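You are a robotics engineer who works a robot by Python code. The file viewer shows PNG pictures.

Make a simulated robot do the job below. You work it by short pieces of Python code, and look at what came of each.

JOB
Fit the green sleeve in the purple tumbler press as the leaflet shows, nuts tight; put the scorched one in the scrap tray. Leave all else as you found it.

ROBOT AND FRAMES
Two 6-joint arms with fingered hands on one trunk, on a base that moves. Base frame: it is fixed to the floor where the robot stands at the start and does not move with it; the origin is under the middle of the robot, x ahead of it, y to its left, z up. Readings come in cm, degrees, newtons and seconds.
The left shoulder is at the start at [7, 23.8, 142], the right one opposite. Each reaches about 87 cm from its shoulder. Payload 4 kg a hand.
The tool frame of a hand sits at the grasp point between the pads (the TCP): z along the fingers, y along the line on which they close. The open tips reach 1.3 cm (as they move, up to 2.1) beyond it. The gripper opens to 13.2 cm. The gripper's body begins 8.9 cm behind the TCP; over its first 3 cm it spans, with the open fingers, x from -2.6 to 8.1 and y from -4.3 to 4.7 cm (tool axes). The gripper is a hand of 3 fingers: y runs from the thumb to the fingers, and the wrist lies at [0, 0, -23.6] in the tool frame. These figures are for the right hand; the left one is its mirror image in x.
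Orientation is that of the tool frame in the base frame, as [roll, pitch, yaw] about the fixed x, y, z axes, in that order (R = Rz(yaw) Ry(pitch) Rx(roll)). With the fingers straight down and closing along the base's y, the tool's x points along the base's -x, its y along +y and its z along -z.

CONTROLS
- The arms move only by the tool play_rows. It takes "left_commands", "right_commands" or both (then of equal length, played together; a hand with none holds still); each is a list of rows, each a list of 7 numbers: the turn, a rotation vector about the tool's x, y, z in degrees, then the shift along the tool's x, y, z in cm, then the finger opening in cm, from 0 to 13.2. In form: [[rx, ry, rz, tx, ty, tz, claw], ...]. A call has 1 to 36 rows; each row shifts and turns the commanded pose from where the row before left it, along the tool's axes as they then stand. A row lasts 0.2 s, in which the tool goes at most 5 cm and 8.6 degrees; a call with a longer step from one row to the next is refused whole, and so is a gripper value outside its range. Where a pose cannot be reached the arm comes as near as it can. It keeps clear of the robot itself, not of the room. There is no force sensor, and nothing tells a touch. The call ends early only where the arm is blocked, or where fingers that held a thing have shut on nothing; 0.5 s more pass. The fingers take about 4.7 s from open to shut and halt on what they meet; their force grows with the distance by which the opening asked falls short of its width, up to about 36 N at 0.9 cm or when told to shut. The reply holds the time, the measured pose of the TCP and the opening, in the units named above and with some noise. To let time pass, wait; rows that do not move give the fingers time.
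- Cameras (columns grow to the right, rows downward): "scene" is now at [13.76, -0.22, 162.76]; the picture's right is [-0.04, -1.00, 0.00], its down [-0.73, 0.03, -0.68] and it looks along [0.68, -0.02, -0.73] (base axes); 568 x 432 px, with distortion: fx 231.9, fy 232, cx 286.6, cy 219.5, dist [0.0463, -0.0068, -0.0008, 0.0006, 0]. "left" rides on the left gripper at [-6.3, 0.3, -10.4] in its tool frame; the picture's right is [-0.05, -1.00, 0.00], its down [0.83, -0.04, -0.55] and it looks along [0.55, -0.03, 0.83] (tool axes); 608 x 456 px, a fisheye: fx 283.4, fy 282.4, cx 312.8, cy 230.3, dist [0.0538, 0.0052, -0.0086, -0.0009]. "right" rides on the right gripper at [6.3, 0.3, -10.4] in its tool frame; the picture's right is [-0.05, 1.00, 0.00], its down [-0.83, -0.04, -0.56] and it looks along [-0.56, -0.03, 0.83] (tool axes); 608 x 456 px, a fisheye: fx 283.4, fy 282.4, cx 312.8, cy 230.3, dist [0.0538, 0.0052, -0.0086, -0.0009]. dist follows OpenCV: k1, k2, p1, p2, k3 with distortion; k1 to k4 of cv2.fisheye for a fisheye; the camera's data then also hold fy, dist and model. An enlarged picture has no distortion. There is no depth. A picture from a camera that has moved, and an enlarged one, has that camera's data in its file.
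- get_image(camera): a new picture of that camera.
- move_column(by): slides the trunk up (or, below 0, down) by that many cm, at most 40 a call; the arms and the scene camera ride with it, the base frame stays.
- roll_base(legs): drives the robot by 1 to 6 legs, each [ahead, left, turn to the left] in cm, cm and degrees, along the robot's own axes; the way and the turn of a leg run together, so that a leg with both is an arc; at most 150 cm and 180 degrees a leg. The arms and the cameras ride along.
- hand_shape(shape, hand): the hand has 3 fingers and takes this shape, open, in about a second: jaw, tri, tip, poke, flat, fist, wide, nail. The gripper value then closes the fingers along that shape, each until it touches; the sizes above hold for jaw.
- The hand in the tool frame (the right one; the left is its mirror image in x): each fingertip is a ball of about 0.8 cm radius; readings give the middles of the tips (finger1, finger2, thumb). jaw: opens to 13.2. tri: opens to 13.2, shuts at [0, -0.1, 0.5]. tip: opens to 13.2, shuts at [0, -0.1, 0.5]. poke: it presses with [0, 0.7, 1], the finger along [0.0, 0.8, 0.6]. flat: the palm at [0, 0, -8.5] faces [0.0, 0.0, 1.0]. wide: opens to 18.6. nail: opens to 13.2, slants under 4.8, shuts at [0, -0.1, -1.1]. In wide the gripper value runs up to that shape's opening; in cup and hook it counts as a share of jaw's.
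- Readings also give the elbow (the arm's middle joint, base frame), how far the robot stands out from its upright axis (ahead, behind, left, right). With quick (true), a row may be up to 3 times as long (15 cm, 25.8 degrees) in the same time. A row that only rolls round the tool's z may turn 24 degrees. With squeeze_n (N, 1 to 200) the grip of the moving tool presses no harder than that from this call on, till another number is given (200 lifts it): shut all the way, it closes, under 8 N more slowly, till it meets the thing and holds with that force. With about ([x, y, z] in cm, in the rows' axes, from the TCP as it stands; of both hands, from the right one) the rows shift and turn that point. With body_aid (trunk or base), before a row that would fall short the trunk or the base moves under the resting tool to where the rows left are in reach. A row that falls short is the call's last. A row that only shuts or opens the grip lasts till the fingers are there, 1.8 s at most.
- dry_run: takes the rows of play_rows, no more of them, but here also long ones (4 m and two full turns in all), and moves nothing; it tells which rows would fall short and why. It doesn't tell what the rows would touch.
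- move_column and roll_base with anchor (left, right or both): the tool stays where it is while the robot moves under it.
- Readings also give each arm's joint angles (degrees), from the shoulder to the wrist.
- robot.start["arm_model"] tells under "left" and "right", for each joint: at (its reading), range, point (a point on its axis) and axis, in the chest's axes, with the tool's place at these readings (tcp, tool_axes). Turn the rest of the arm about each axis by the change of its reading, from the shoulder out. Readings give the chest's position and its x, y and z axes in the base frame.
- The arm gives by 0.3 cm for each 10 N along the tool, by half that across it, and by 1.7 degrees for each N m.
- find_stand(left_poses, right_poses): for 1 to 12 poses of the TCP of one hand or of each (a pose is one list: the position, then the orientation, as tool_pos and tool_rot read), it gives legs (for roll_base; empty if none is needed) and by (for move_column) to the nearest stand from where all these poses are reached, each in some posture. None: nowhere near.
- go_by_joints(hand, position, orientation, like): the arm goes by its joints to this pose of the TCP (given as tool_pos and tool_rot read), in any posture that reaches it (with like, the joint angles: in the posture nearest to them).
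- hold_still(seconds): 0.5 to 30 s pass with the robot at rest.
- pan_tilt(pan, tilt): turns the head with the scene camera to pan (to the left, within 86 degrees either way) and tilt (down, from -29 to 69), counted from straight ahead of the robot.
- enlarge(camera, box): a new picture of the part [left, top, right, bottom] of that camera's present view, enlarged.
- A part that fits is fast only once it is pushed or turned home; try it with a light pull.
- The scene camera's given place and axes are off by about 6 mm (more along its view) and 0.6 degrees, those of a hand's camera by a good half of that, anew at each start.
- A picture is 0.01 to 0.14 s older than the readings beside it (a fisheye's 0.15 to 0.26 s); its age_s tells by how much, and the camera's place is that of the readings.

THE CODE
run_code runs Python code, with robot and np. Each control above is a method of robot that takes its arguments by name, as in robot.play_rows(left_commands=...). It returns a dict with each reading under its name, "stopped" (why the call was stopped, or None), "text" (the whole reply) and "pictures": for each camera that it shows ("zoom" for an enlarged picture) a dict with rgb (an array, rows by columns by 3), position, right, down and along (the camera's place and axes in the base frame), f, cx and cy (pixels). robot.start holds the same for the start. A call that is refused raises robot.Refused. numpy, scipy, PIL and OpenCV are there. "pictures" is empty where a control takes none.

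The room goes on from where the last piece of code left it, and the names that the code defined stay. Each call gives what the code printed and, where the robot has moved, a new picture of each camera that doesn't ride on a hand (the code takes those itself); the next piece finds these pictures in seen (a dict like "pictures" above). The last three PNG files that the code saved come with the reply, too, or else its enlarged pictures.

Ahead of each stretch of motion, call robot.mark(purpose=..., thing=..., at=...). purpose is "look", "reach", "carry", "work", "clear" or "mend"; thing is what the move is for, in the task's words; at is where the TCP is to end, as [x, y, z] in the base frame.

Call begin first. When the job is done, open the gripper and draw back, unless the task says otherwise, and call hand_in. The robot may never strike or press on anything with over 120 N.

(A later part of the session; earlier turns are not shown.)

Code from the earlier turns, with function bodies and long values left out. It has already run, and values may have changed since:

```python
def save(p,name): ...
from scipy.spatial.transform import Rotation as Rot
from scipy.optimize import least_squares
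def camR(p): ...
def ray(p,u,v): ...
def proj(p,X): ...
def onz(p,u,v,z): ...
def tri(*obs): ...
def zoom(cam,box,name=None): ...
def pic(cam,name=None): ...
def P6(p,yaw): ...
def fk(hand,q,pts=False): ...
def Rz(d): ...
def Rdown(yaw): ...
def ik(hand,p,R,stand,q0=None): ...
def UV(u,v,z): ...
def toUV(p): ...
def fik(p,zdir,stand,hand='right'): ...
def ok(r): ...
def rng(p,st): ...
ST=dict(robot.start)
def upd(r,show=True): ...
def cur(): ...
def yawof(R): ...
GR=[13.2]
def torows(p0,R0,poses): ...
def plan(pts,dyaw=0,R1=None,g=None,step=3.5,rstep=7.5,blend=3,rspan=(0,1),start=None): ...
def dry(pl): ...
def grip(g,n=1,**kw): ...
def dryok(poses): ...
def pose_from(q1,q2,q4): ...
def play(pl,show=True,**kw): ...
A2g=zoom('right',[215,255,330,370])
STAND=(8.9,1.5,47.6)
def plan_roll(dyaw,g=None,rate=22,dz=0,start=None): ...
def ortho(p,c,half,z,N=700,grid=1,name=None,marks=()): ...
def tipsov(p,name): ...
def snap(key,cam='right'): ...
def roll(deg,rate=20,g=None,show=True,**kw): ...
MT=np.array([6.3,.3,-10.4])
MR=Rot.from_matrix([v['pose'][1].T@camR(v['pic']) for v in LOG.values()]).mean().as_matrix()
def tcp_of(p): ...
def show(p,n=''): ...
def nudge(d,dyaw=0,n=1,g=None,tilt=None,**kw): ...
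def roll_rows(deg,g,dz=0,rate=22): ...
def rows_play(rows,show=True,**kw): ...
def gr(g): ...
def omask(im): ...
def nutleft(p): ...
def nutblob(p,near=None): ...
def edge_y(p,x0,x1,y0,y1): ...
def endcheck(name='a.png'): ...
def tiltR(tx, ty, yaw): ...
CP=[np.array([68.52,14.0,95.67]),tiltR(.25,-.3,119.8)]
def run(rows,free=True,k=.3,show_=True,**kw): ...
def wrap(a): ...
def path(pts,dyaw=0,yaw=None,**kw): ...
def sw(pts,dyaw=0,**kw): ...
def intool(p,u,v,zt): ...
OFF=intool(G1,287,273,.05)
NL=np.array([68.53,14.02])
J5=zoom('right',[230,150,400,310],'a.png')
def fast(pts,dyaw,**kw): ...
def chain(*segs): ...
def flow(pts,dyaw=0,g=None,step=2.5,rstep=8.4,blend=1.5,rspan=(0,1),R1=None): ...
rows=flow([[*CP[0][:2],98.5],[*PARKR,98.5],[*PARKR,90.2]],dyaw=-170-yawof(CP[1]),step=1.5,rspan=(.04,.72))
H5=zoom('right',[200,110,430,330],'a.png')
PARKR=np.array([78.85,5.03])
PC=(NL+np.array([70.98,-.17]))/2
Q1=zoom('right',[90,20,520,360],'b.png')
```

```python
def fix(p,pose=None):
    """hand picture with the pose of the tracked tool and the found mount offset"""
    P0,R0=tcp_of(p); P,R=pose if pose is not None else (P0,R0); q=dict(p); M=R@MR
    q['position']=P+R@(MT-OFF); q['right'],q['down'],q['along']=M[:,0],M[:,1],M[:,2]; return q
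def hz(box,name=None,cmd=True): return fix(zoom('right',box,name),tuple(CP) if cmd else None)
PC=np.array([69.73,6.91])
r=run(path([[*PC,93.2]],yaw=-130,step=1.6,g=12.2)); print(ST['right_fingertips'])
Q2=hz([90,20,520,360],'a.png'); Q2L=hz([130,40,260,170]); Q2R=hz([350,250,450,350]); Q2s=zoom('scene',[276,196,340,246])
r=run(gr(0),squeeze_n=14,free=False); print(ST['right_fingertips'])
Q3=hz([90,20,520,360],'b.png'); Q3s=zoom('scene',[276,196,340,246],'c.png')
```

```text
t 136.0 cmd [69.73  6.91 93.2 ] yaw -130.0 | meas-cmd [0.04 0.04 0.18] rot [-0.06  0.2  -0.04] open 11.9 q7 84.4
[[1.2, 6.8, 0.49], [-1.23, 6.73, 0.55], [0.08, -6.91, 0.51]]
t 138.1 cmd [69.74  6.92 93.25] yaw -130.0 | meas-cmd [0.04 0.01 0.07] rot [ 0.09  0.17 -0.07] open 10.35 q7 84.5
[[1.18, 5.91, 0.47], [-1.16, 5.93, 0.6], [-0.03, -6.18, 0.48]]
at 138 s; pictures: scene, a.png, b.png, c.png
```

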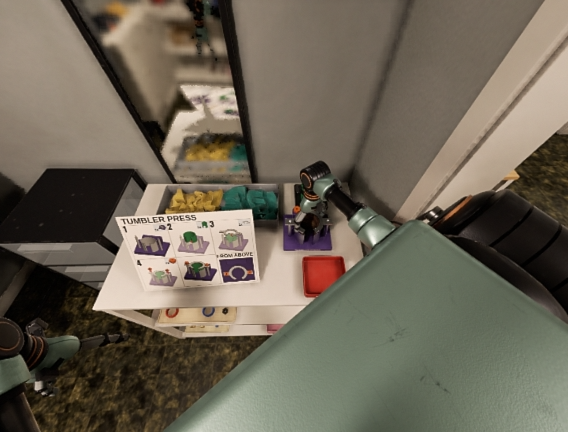

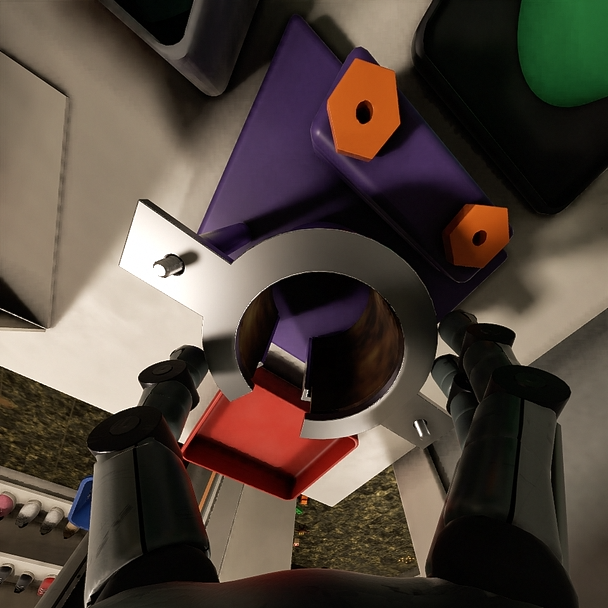

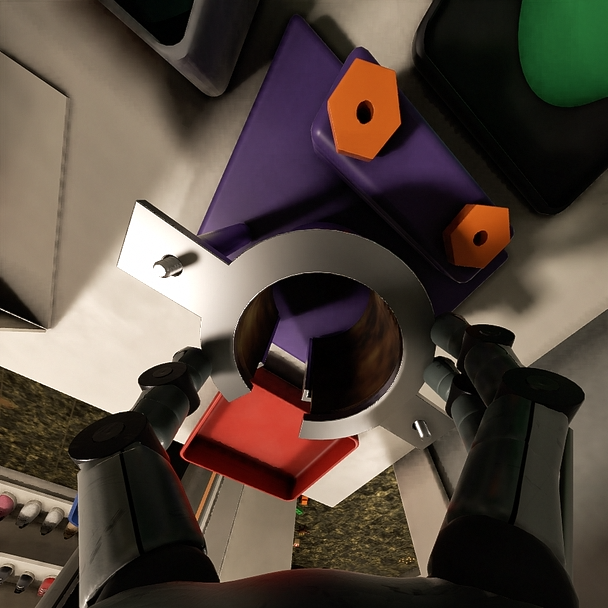

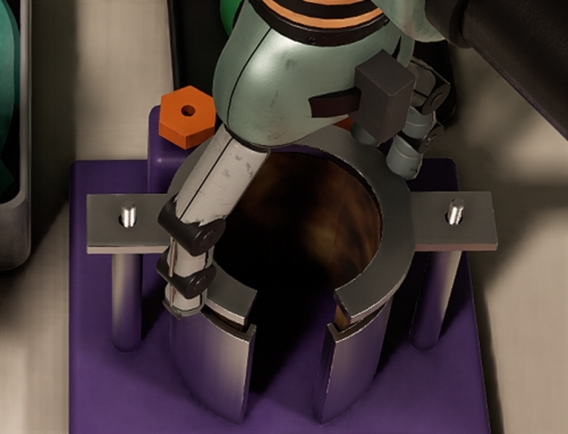

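```python
Q3L=hz([130,40,260,170]); Q3R=hz([350,250,450,350]); RINGPOSE=(CP[0].copy(),CP[1].copy())
RP=UV(53.3,5.2,0)[:2]
robot.mark(purpose='carry',thing='clamp ring of the tumbler press',at=[*RP,81.3])
r=run(path([CP[0]+[0,0,.7]],step=.3),free=False)
Q4=hz([90,20,520,360],'a.png'); Q4s=zoom('scene',[276,196,340,246],'b.png')
```

```text
t 139.3 cmd [69.74  6.92 93.95] yaw -130.0 | meas-cmd [ 0.26 -0.1  -0.01] rot [0.07 0.19 0.02] open 9.64 q7 84.8
at 139 s; pictures: scene, a.png, b.png
```

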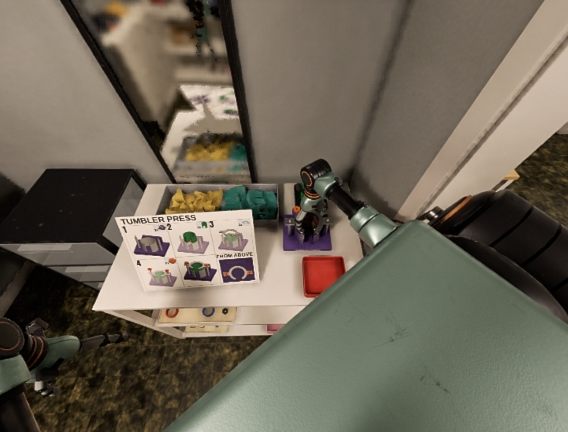

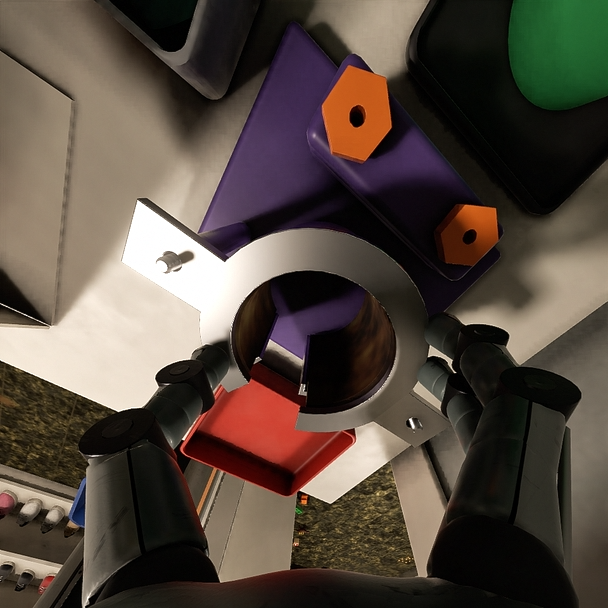

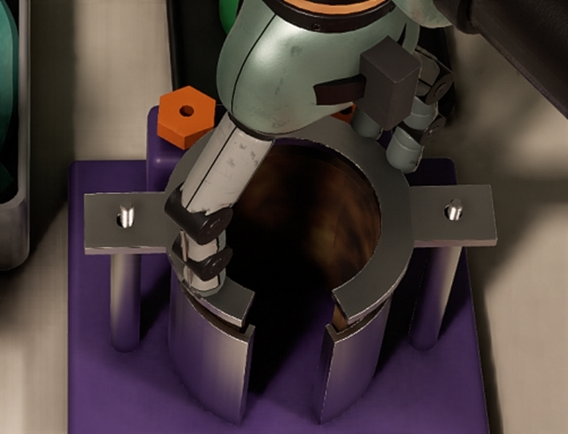

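```python
Q1f=fix(Q1,(np.array([69.73,6.92,97.1]),Rdown(-129.95))); Q2f=fix(Q2,(np.array([69.74,6.92,93.3]),Rdown(-130)))
for z in (92,92.5,93):
    print(z,[ (np.linalg.norm(onz(p,*a,z)-onz(p,*b,z)).round(2),((onz(p,*a,z)+onz(p,*b,z))/2)) for p,a,b in ((Q1f,(166.5,246),(437.5,386)),(Q2f,(119,264),(455,420)))])
robot.mark(purpose='mend',thing='clamp ring of the tumbler press',at=[*PC,92.6])
r=run(gr(12.4)+path([[*PC,92.58]],step=.8,g=12.4))
Q5=hz([90,20,520,360],'a.png'); Q5s=zoom('scene',[276,196,340,246],'b.png')
_=ortho(Q1f,(53,-2),11,83.5,name='c.png')
```

```text
92 [(np.float64(18.9), array([69.76,  6.64, 92.  ])), (np.float64(18.5), array([69.59,  6.87, 92.  ]))]
92.5 [(np.float64(18.29), array([69.9,  6.8, 92.5])), (np.float64(17.71), array([69.79,  7.07, 92.5 ]))]
93 [(np.float64(17.69), array([70.05,  6.96, 93.  ])), (np.float64(16.92), array([69.98,  7.28, 93.  ]))]
t 141.5 cmd [69.73  6.91 92.58] yaw -130.0 | meas-cmd [-0.   -0.03  0.  ] rot [ 0.12 -0.1  -0.03] open 12.46 q7 84.0
at 142 s; pictures: scene, a.png, b.png, c.png
```

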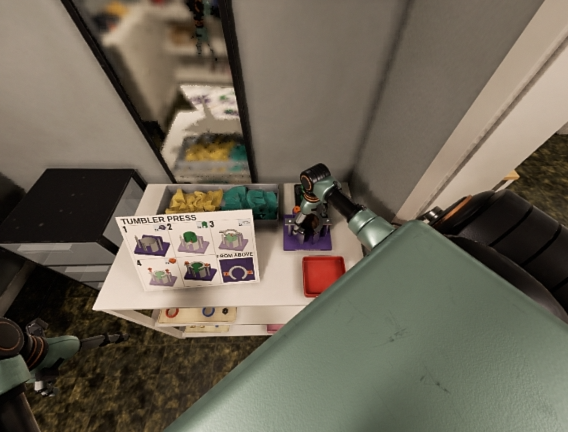

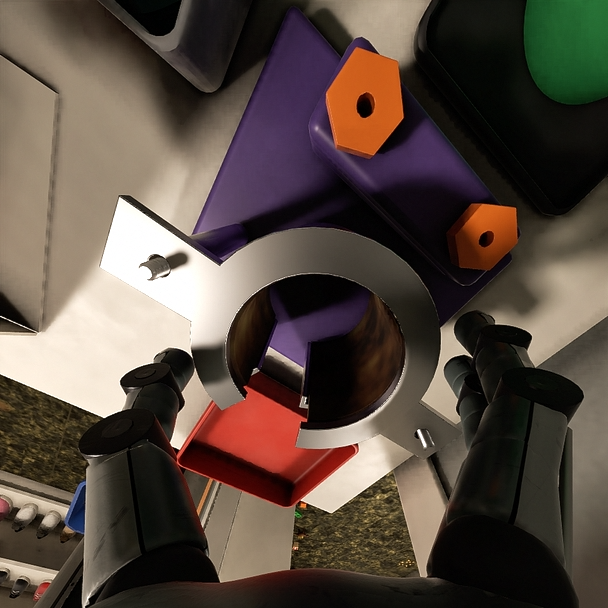

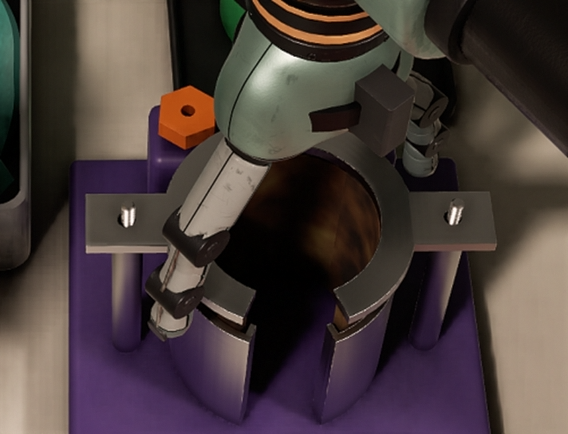

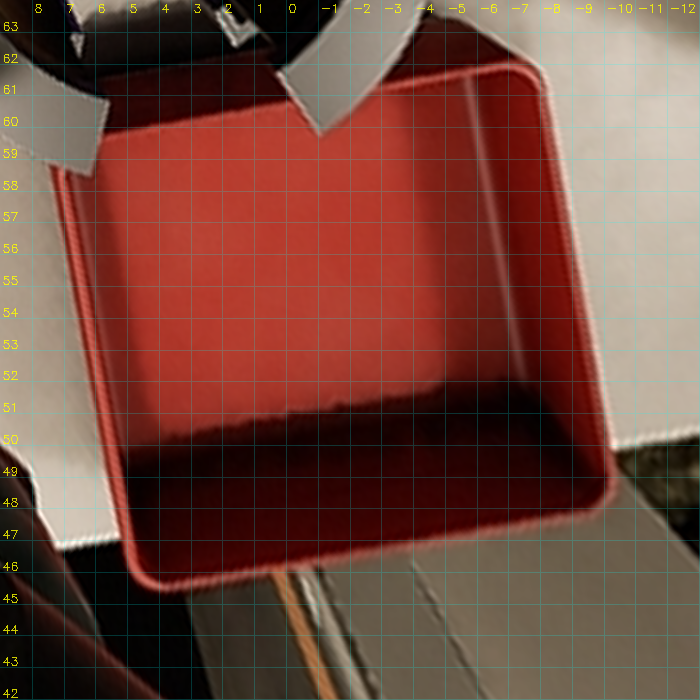

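```python
r=run(gr(0),squeeze_n=14,free=False); print(ST['right_fingertips'])
Q3=hz([90,20,520,360],'a.png');Q3L=hz([120,40,250,170]); Q3R=hz([350,250,450,350]); RINGPOSE=(CP[0].copy(),CP[1].copy())
robot.mark(purpose='carry',thing='clamp ring of the tumbler press',at=[53.7,-1.4,84.1])
r=run(path([CP[0]+[0,0,.7]],step=.3),free=False); print(ST['right_fingertips'])
Q4=hz([90,20,520,360],'b.png'); Q4s=zoom('scene',[276,196,340,246],'c.png')
```

```text
t 143.3 cmd [69.73  6.9  92.58] yaw -130.0 | meas-cmd [ 0.   -0.   -0.03] rot [ 0.13 -0.01 -0.09] open 10.31 q7 84.1
[[1.18, 5.78, 0.63], [-1.22, 5.76, 0.48], [0.05, -6.34, 0.47]]
t 144.5 cmd [69.73  6.9  93.28] yaw -130.0 | meas-cmd [ 0.06 -0.04  0.01] rot [ 0.11 -0.04 -0.07] open 10.24 q7 84.6
[[1.18, 5.78, 0.63], [-1.22, 5.76, 0.48], [0.05, -6.34, 0.47]]
at 145 s; pictures: scene, a.png, b.png, c.png
```

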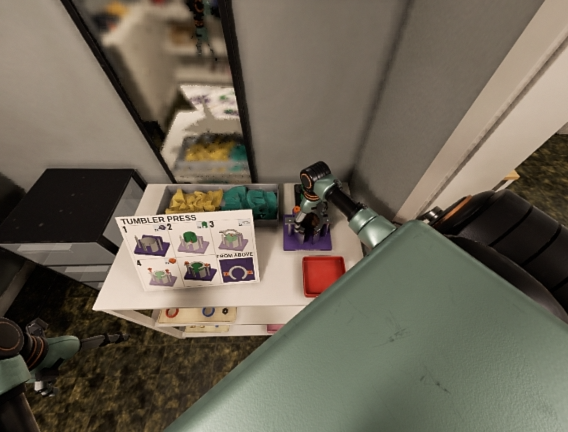

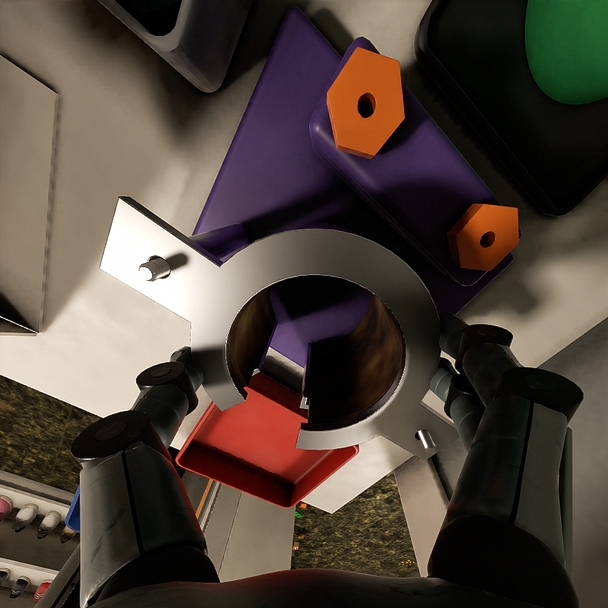

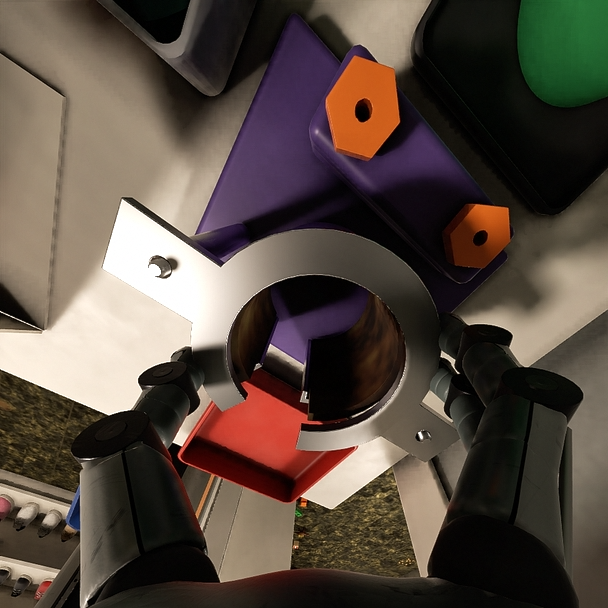

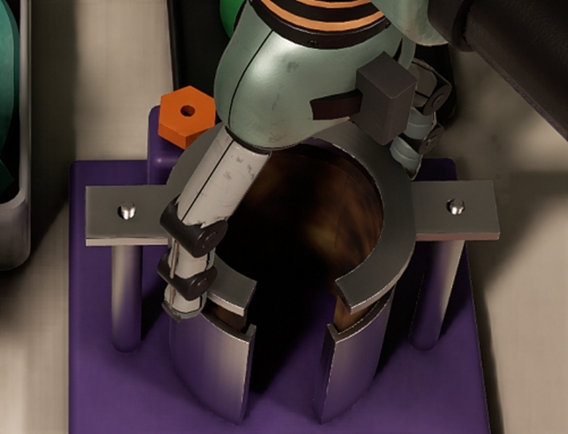

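```python
r=run(path([CP[0]+[0,0,1.6]],step=.5),free=False)
Q6=hz([90,20,520,360],'a.png'); Q6s=zoom('scene',[276,196,340,246],'b.png')
TC=np.array([53.5,-1.6])
for z in (95,92,90,86,84): print(z,fik([*TC,z],[0,0,-1],(*STAND,147.5)))
```

```text
t 146.2 cmd [69.73  6.9  94.88] yaw -130.0 | meas-cmd [-0.03 -0.06 -0.03] rot [ 0.11 -0.1   0.  ] open 10.23 q7 85.8
95 {'q1': np.float64(-28.27865407030716), 'q2': np.float64(35.660918834587704), 'q4': np.float64(119.2), 'pitch': np.float64(86.42393710710286), 'elbow': array([ 38.49, -29.13, 123.16]), 'slack': np.float64(26.531465509871495)}
92 {'q1': np.float64(-27.20551448251779), 'q2': np.float64(30.691774540367962), 'q4': np.float64(113.9), 'pitch': np.float64(83.91637823101743), 'elbow': array([ 36.61, -27.74, 121.63]), 'slack': np.float64(24.16312246540197)}
90 {'q1': np.float64(-26.324094532085695), 'q2': np.float64(27.874052960299345), 'q4': np.float64(110.10000000000001), 'pitch': np.float64(81.83693943436849), 'elbow': array([ 35.64, -26.77, 120.79]), 'slack': np.float64(22.538634136752187)}
86 {'q1': np.float64(-24.216980438773287), 'q2': np.float64(23.26622111135825), 'q4': np.float64(102.0), 'pitch': np.float64(77.00424270023888), 'elbow': array([ 34.28, -24.81, 119.43]), 'slack': np.float64(19.19818301487018)}
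84 {'q1': np.float64(-22.925303670933268), 'q2': np.float64(21.33812967925562), 'q4': np.float64(97.60000000000001), 'pitch': np.float64(74.30515187727431), 'elbow': array([ 33.86, -23.78, 118.86]), 'slack': np.float64(17.488806397941133)}
at 146 s; pictures: scene, a.png, b.png
```

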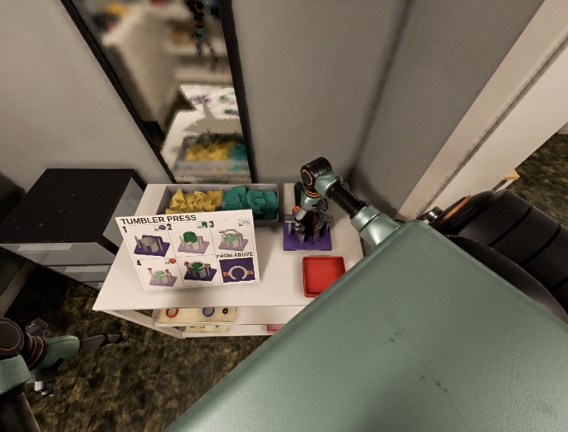

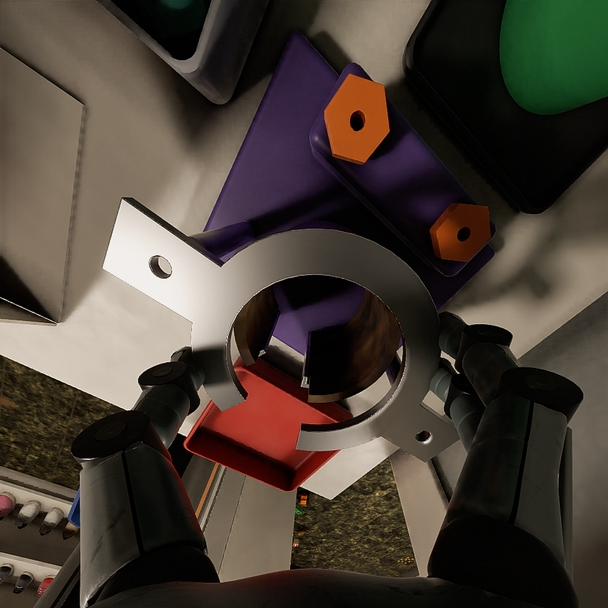

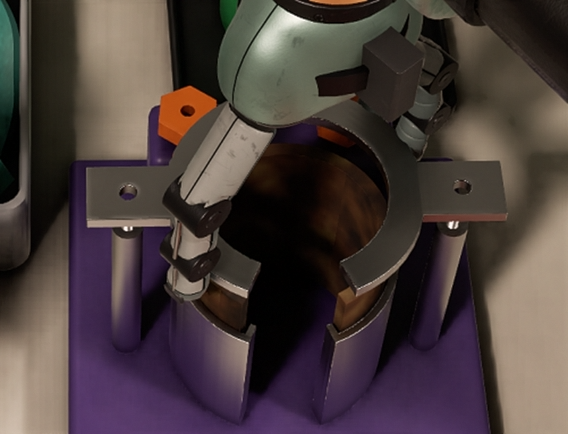

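```python
Q6L=hz([120,40,250,170]); Q6R=hz([350,250,450,350])
r=run(flow([CP[0]+[0,0,.6],[*TC,95.3],[*TC,86]],step=2.2,blend=4))
T1=hz([90,20,520,360],'a.png'); T1p=hz([200,0,430,130]); T1f=fix(pic('right'),tuple(CP))
_=ortho(T1,TC,11,83.4,name='b.png',marks=[(*TC,5.5)]); T1s=zoom('scene',[290,240,360,305],'c.png')
```

```text
t 149.5 cmd [53.5 -1.6 86. ] yaw -130.0 | meas-cmd [ 0.01 -0.05  0.04] rot [0.08 0.14 0.01] open 10.23 q7 92.8
at 150 s; pictures: scene, a.png, b.png, c.png
```

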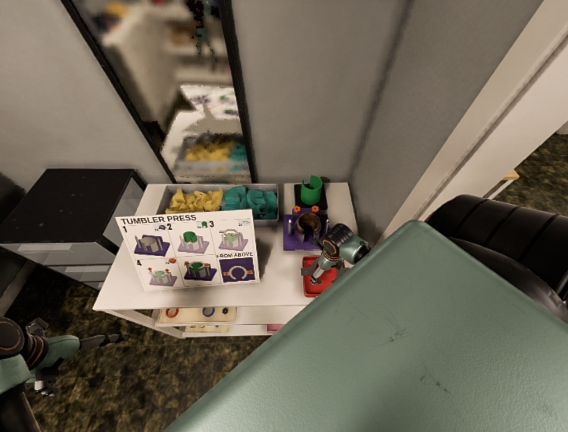

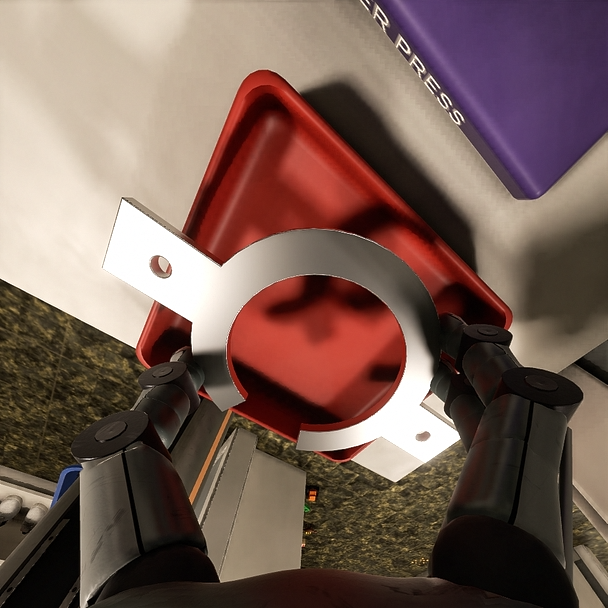

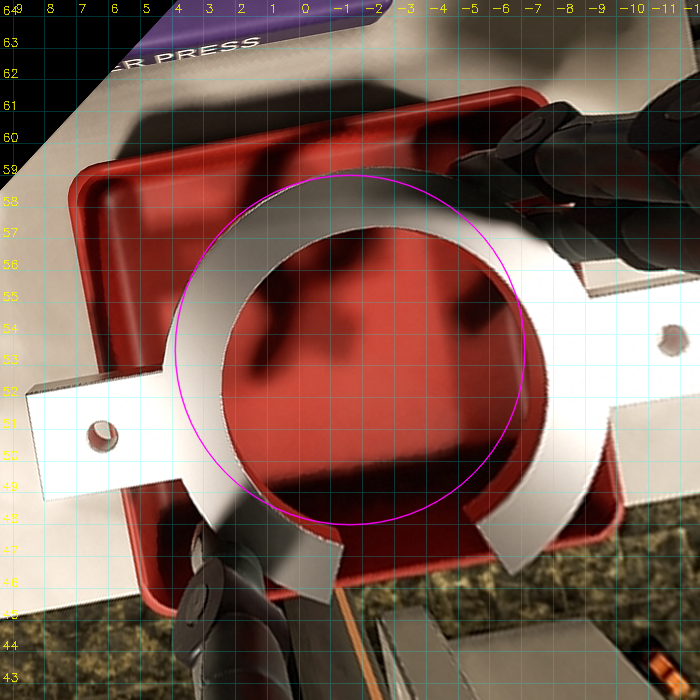

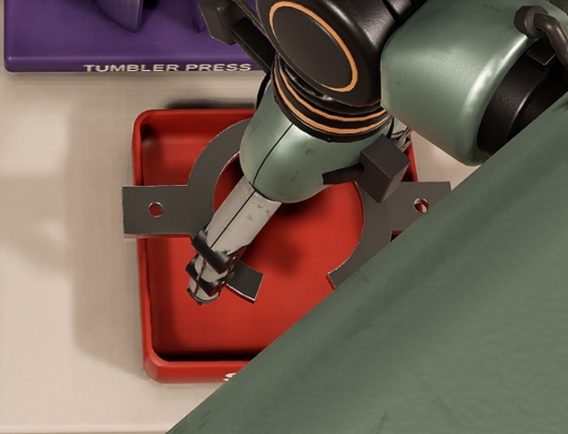

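```python
TC=np.array([53.3,-1.55])
r=run(path([[*TC,83.75]],step=.7),free=False)
T2=hz([90,20,520,360],'a.png'); T2s=zoom('scene',[290,240,360,305],'c.png')
T2m=hz([90,20,520,360],cmd=False); _=ortho(T2m,TC,11,83.2,name='b.png',marks=[(*TC,5.5)])
```

```text
t 151.0 cmd [53.3  -1.55 83.75] yaw -130.0 | meas-cmd [ 0.05 -0.09  0.01] rot [ 0.11  0.13 -0.04] open 10.23 q7 90.6
at 151 s; pictures: scene, a.png, c.png, b.png
```

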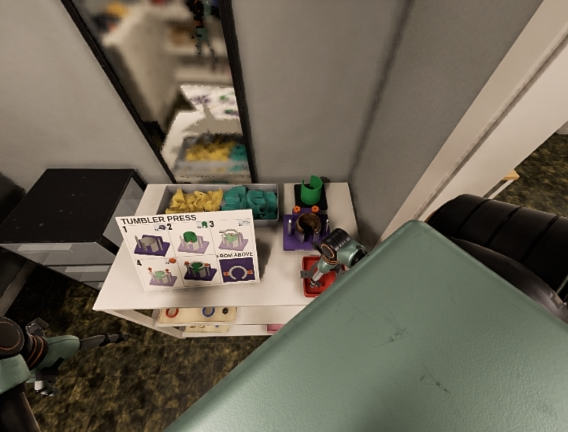

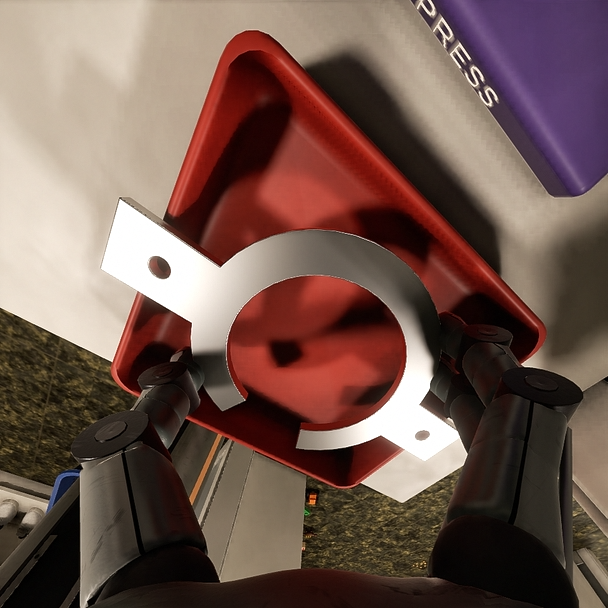

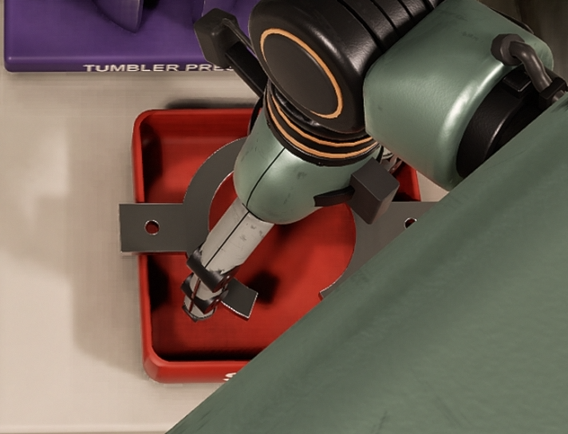

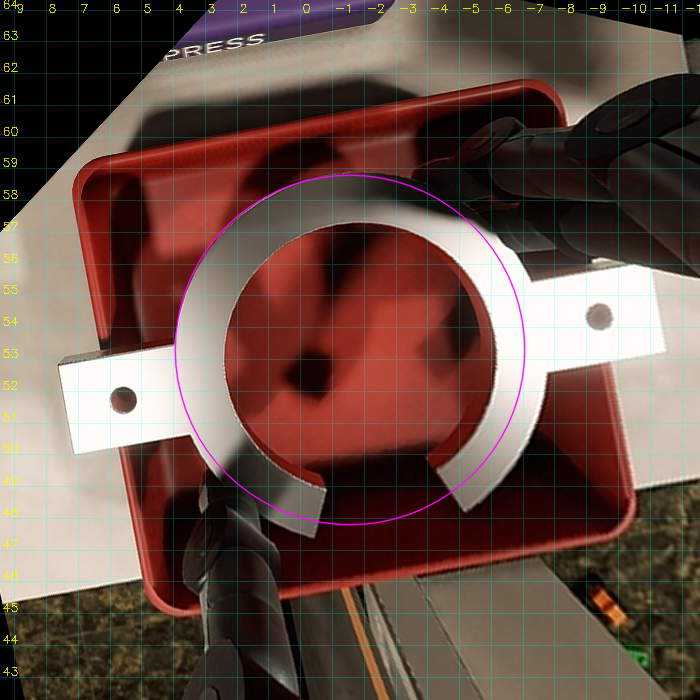

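```python
robot.mark(purpose='clear',thing='clamp ring of the tumbler press',at=[*TC,83.7])
r=run(gr(12.3),free=False); RPARK=(CP[0].copy(),CP[1].copy())
T3=hz([90,20,520,360]); SP=zoom('scene',[278,200,336,250],'a.png'); SG=zoom('scene',[290,168,334,212])
robot.mark(purpose='reach',thing='scorched sleeve',at=[*PC,91.9])
r=run(flow([[*TC,96.5],[*PC,96.5],[*PC,95]],step=3,blend=4))
U1=hz([170,60,450,330],'b.png'); U1w=hz([90,20,520,360])
_=ortho(U1,PC,8.5,91.9,name='c.png',marks=[(*PC,4.6)])
```

```text
t 152.3 cmd [53.3  -1.55 83.75] yaw -130.0 | meas-cmd [ 0.02 -0.1  -0.04] rot [ 0.06  0.06 -0.04] open 12.32 q7 90.6
t 155.3 cmd [69.73  6.91 95.  ] yaw -130.0 | meas-cmd [ 0.08 -0.07  0.  ] rot [0.11 0.11 0.02] open 12.34 q7 85.7
at 155 s; pictures: scene, a.png, b.png, c.png
```

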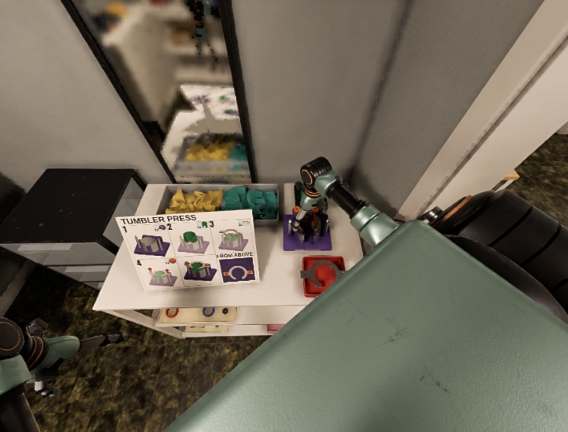

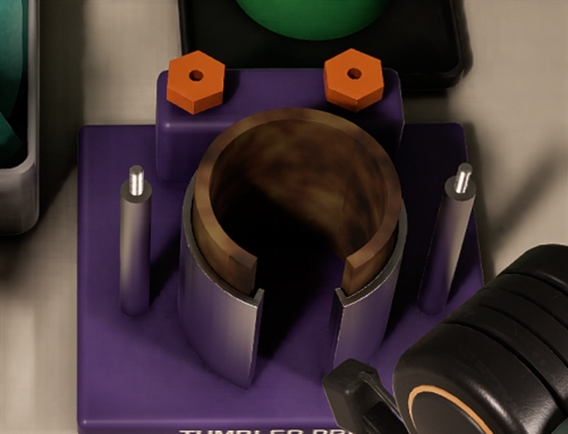

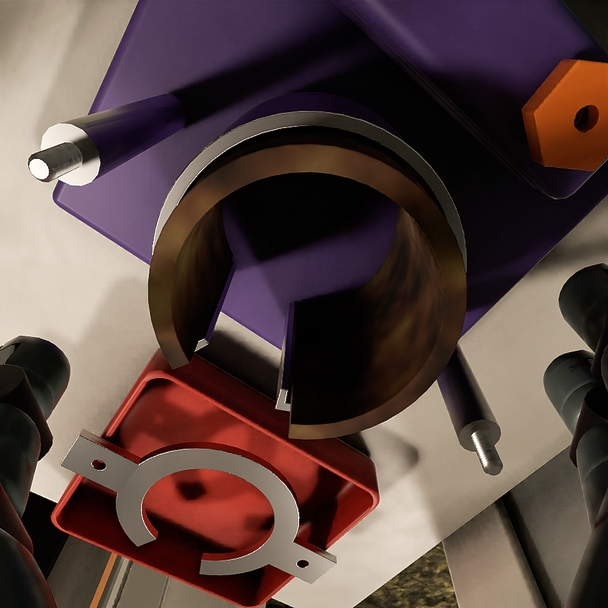

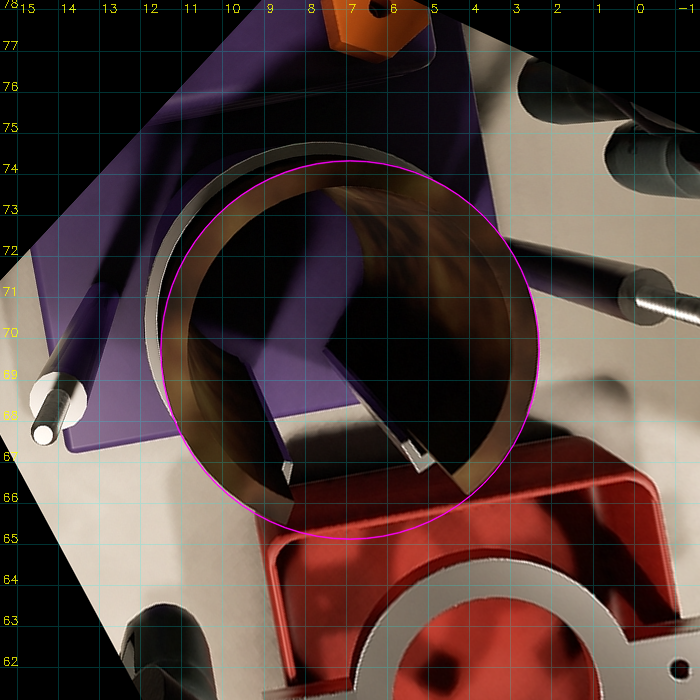

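```python
r=run(path([[*PC,91.55]],step=1.5,g=10.6))
U2=hz([170,60,450,330])
r=run(gr(0),squeeze_n=14,free=False); print(ST['right_fingertips'])
U3=hz([170,60,450,330],'a.png'); SLPOSE=(CP[0].copy(),CP[1].copy())
OP=UV(53.3,5.5,0)[:2]
robot.mark(purpose='carry',thing='scorched sleeve',at=[*OP,89.6])
r=run(path([CP[0]+[0,0,3]],step=1),free=False)
U4=hz([170,60,450,330],'b.png'); _=zoom('scene',[276,196,340,256],'c.png')
```

```text
t 156.5 cmd [69.73  6.91 91.55] yaw -130.0 | meas-cmd [-0.02  0.01 -0.02] rot [ 0.17  0.1  -0.08] open 10.78 q7 83.3
t 158.2 cmd [69.72  6.91 91.55] yaw -130.0 | meas-cmd [-0.01 -0.04  0.  ] rot [0.13 0.17 0.01] open 8.28 q7 83.2
[[1.27, 4.85, 0.48], [-1.2, 4.88, 0.56], [0.07, -5.33, 0.39]]
t 159.9 cmd [69.72  6.91 94.55] yaw -130.0 | meas-cmd [ 0.   -0.02 -0.03] rot [ 0.14  0.17 -0.09] open 8.25 q7 85.5
at 160 s; pictures: scene, a.png, b.png, c.png
```

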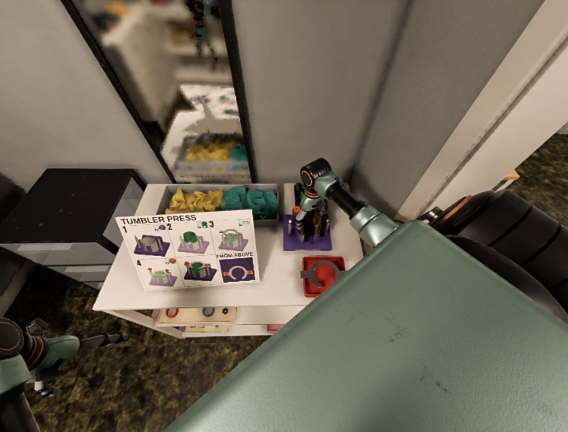

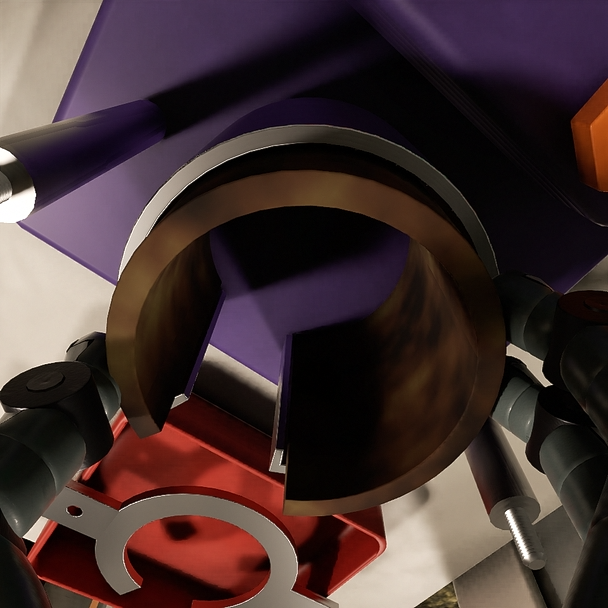

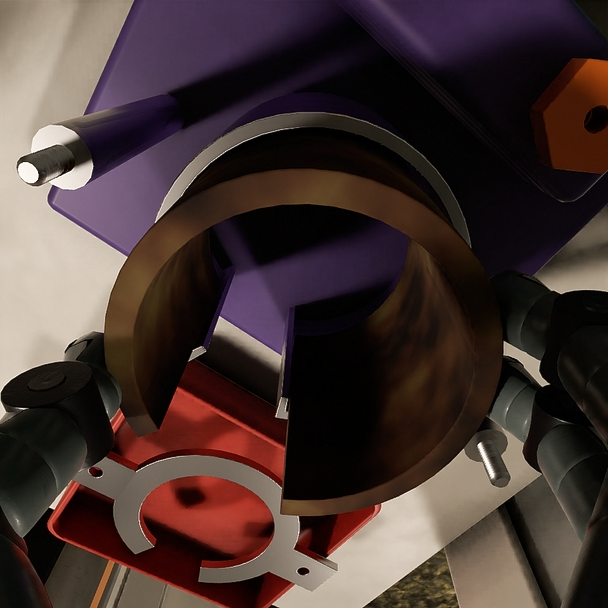

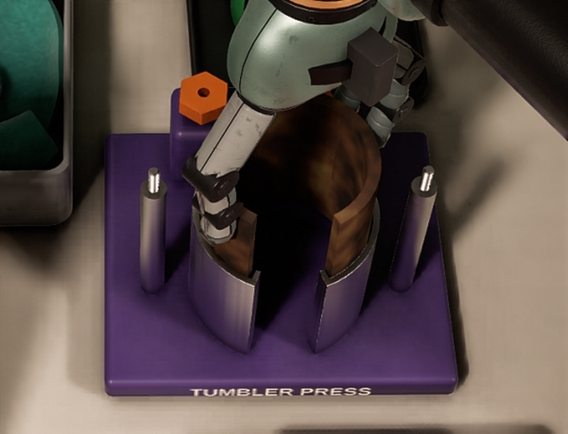

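```python
r=run(flow([[*CP[0][:2],102],UV(63,-4.5,102),[*OP,99],[*OP,90.8]],step=2.2,blend=1.8))
U5=hz([170,60,450,330],'a.png'); U5s=zoom('scene',[255,225,325,300],'b.png'); SH_=zoom('scene',[278,200,336,250],'c.png')
```

```text
t 164.0 cmd [51.54 14.67 90.8 ] yaw -130.0 | meas-cmd [-0.05  0.03 -0.07] rot [ 0.06  0.06 -0.04] open 8.24 q7 87.4
at 164 s; pictures: scene, a.png, b.png, c.png
```

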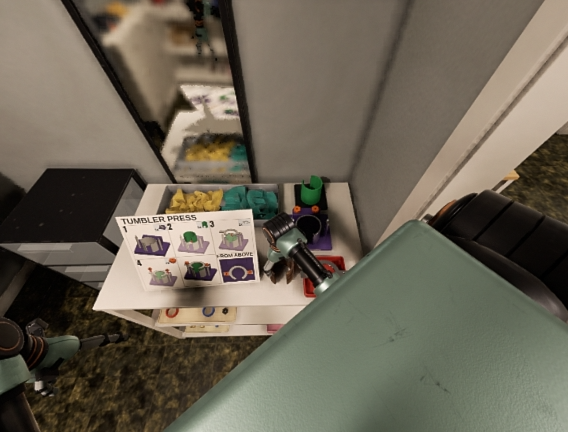

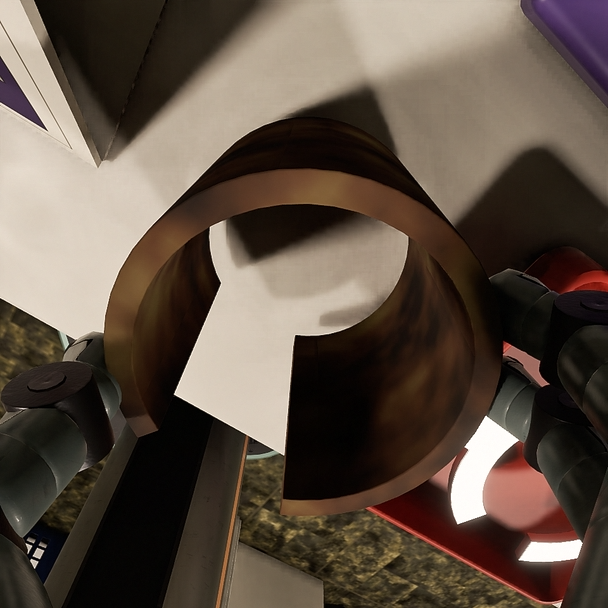

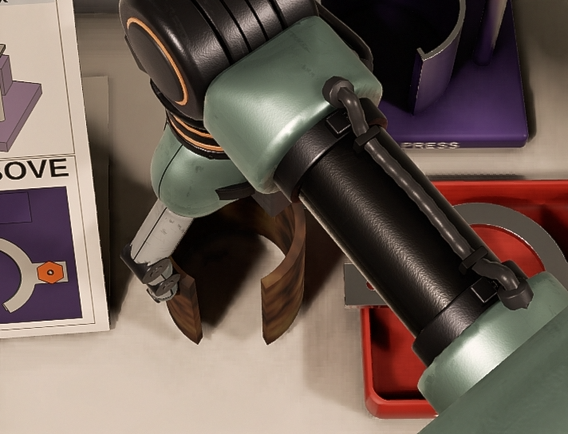

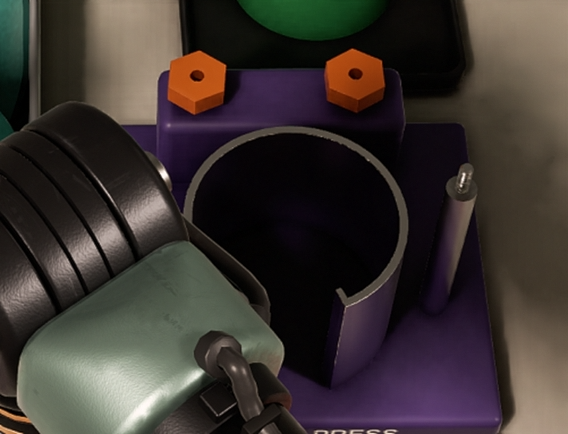

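```python
def circ(p,pts,z):
    P=np.array([onz(p,u,v,z) for u,v in pts]); f=least_squares(lambda q:np.hypot(P[:,0]-q[0],P[:,1]-q[1])-q[2],[*P.mean(0)[:2],4]); return f.x,round(np.abs(f.fun).max(),2)
bot=[(211,225),(209,245),(220,282),(295,335),(330,335),(370,316),(400,278),(408,240)]
top=[(310,204),(220,220),(160,268),(134,345),(158,430),(284,500),(350,495),(420,455),(474,350),(440,262),(380,218)]
print(circ(U5,top,91.1))
for z in (80.6,81,81.4): print(z,circ(U5,bot,z))
print('leaflet corner',tri((U5,98,167),(Q1f,79,315),(Q2f,48,329)))
r=run(path([[*OP,89.6]],step=.5),free=False); U6=hz([170,60,450,330],'a.png')
```

```text
(array([51.5 , 14.79,  3.97]), np.float64(0.13))
80.6 (array([51.33, 14.45,  4.06]), np.float64(0.03))
81 (array([51.42, 14.54,  3.98]), np.float64(0.03))
81.4 (array([51.51, 14.64,  3.9 ]), np.float64(0.03))
leaflet corner (array([46.96, 22.22, 78.99]), [0.15, 0.14, 0.07])
t 165.1 cmd [51.54 14.67 89.6 ] yaw -130.0 | meas-cmd [-0.05 -0.07 -0.09] rot [ 0.04  0.14 -0.05] open 8.24 q7 87.5
at 165 s; pictures: scene, a.png
```

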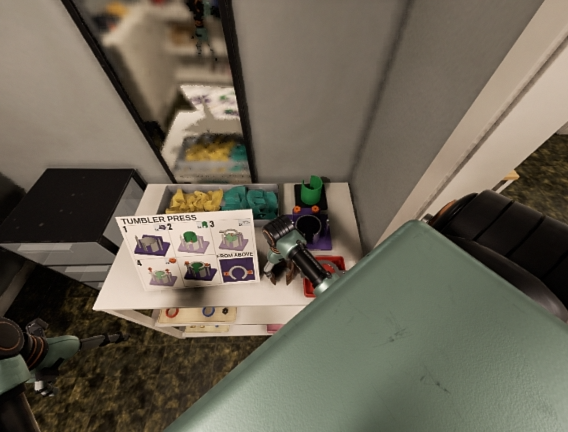

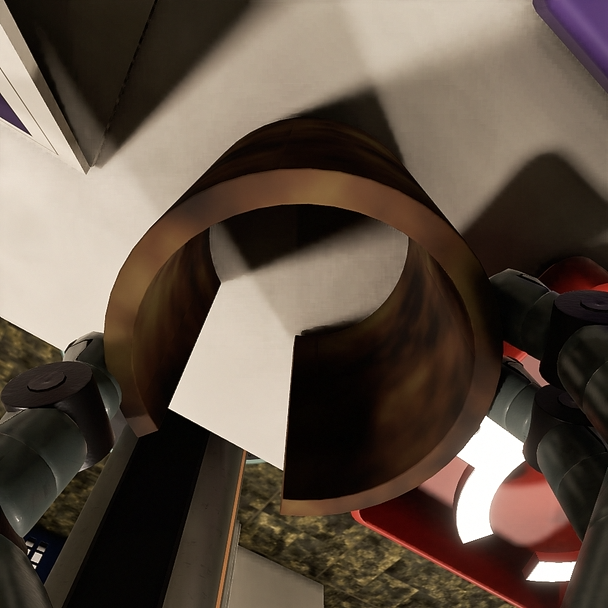

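```python
r=run(path([[*OP,89.15]],step=.4),free=False); U7=hz([170,60,450,330],'a.png')
SGs=zoom('scene',[292,170,334,210],'b.png')
# green sleeve from earlier hand views
A2gf=fix(A2g); save(A2g,'c.png')
```

```text
t 165.9 cmd [51.54 14.67 89.15] yaw -130.0 | meas-cmd [-0.02 -0.09  0.17] rot [0.18 0.09 0.  ] open 8.24 q7 87.5
at 166 s; pictures: scene, a.png, b.png, c.png
```

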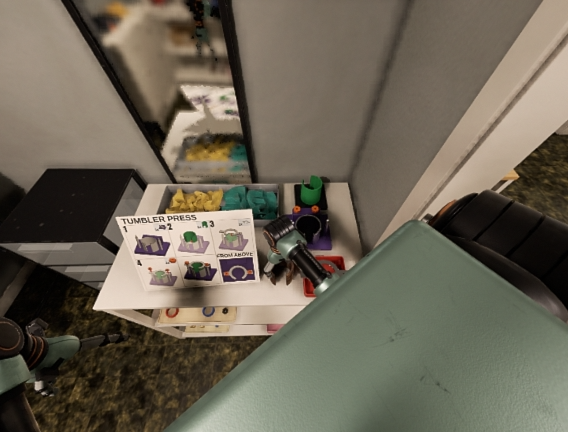

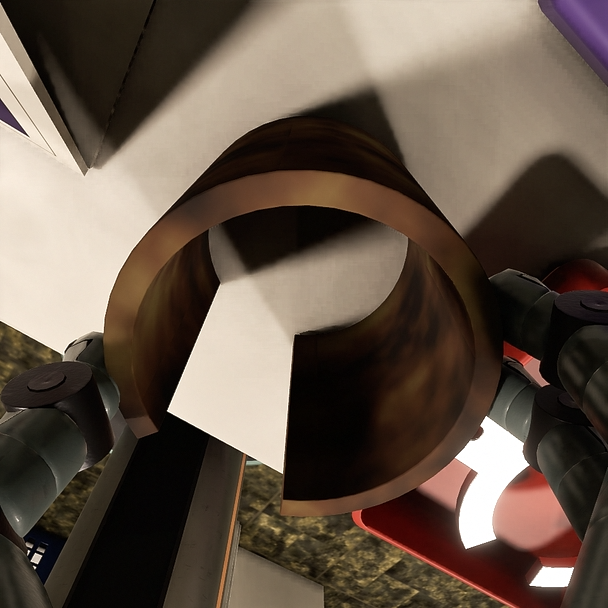

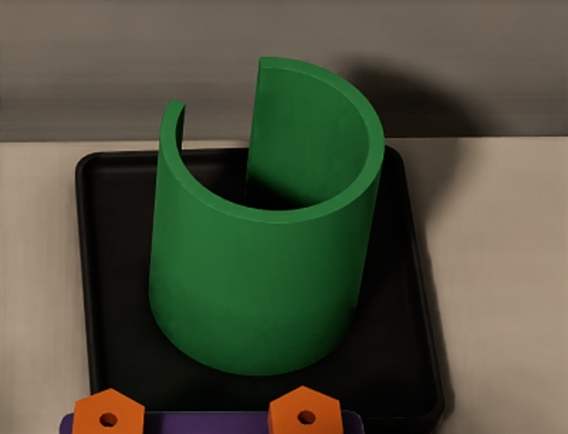

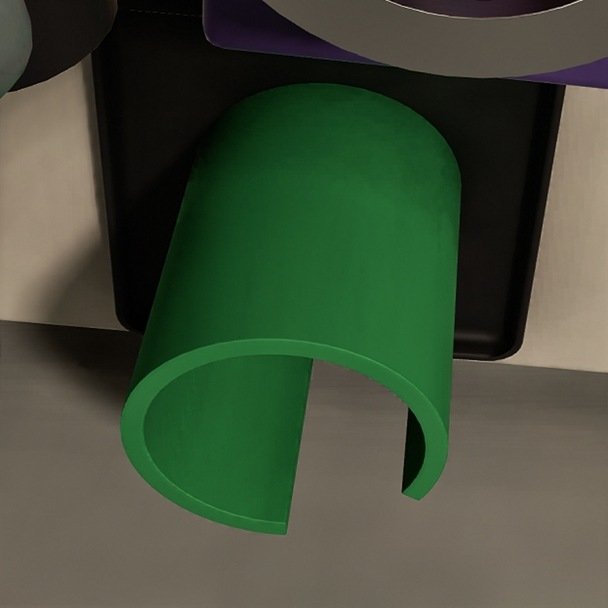

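```python
go=[(290,339),(200,349),(140,385),(121,430),(145,485),(210,522),(286,533),(380,362),(430,400),(448,445),(419,500)]
gs=[(174,100),(160,135),(175,182),(220,213),(277,222),(335,208),(372,178),(384,135),(362,90),(315,63),(260,57)]
for z in (89.5,89.9,90.3): print(z,circ(A2gf,go,z),circ(SGs,gs,z))
for p,pts,ends in ((A2gf,go,[(286,533),(419,500)]),(SGs,gs,[(260,57),(174,100)])):
    c=circ(p,pts,89.9)[0]; print([round(float(np.degrees(np.arctan2(*(onz(p,*e,89.9)[:2]-c[:2])[::-1]))),1) for e in ends])
print('table back u',toUV(onz(A2gf,50,324,79.6)),toUV(onz(A2gf,570,368,79.6)),toUV(onz(SGs,500,137,79.6)))
print(ST['chest position'])
STAND=(8.87,1.58,47.65)
for cz in (126,124,122,120,118):
    print(cz,[ (lambda r: None if r is None else (round(r['slack'],2),round(r['q4']),round(r['pitch'])))(fik([92,7.8,z],[0,0,-1],(*STAND,cz))) for z in (89.3,93)])
```

```text
89.5 (array([92.91,  8.12,  4.74]), np.float64(0.11)) (array([92.91,  7.45,  4.67]), np.float64(0.17))
89.9 (array([92.3 ,  8.04,  4.66]), np.float64(0.11)) (array([92.54,  7.44,  4.64]), np.float64(0.17))
90.3 (array([91.69,  7.97,  4.58]), np.float64(0.1)) (array([92.16,  7.44,  4.62]), np.float64(0.16))
[12.8, 71.0]
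[12.4, 71.8]
table back u [101.69 -18.2   79.6 ] [101.6    2.02  79.6 ] [101.99 -21.01  79.6 ]
[8.7, 1.67, 147.43]
126 [None, None]
124 [None, (np.float64(0.26), 21, 94)]
122 [(np.float64(0.04), 15, 89), (np.float64(0.46), 24, 97)]
120 [(np.float64(0.29), 22, 94), (np.float64(0.6), 26, 100)]
118 [(np.float64(0.49), 25, 98), (np.float64(0.68), 28, 102)]
at 166 s; pictures: none, as the robot has not moved
```

```python
robot.mark(purpose='clear',thing='scorched sleeve',at=[*OP,89.2])
r=run(gr(11.6),free=False); OPOSE=(CP[0].copy(),CP[1].copy()); U8=hz([170,60,450,330],'a.png')
GC=np.array([92.2,8.0])
for x in (92.2,92.6,93):
  for z in (115,117,119,122,125):
    poses=[(np.array([*OP,97]),Rdown(-130),11.6),(np.array([72,9,103]),Rdown(-134),11.6),(np.array([x,8,z]),Rdown(-138),11.6)]
    t=robot.dry_run(right_commands=torows(*CP,poses))['text']; print(x,z,t[:110].replace('\n',' '))
```

```text
t 167.3 cmd [51.54 14.67 89.15] yaw -130.0 | meas-cmd [ 0.02 -0.07 -0.11] rot [ 0.04  0.05 -0.05] open 11.46 q7 87.5
92.2 115 every row is in reach right fingertips at the last pose, as now bent (base frame): [[97.5, 3.9, 114.5], [95.7,
92.2 117 every row is in reach right fingertips at the last pose, as now bent (base frame): [[97.4, 3.9, 116.5], [95.7,
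92.2 119 every row is in reach right fingertips at the last pose, as now bent (base frame): [[97.4, 3.9, 118.5], [95.7,
92.2 122 every row is in reach right fingertips at the last pose, as now bent (base frame): [[97.4, 3.9, 121.5], [95.6,
92.2 125 every row is in reach right fingertips at the last pose, as now bent (base frame): [[97.4, 3.9, 124.5], [95.6,
92.6 115 right hand would fall short: row 3 (row 3: the arm is stretched; short by 0.5 cm and 0.0 degrees; the last pos
92.6 117 every row is in reach right fingertips at the last pose, as now bent (base frame): [[97.8, 3.9, 116.5], [96.1,
92.6 119 every row is in reach right fingertips at the last pose, as now bent (base frame): [[97.8, 3.9, 118.5], [96.1,
92.6 122 every row is in reach right fingertips at the last pose, as now bent (base frame): [[97.8, 3.9, 121.5], [96.0,
92.6 125 every row is in reach right fingertips at the last pose, as now bent (base frame): [[97.8, 3.9, 124.5], [96.0,
93 115 right hand would fall short: row 3 (row 3: the arm is stretched; short by 1.0 cm and 0.0 degrees; no clear pos
93 117 right hand would fall short: row 3 (row 3: the arm is stretched; short by 0.7 cm and 0.0 degrees; no clear pos
93 119 right hand would fall short: row 3 (row 3: the arm is stretched; short by 0.5 cm and 0.0 degrees; the last pos
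93 122 every row is in reach right fingertips at the last pose, as now bent (base frame): [[98.2, 3.9, 121.5], [96.4,
93 125 every row is in reach right fingertips at the last pose, as now bent (base frame): [[98.2, 3.9, 124.5], [96.4,
at 167 s; pictures: scene, a.png
```

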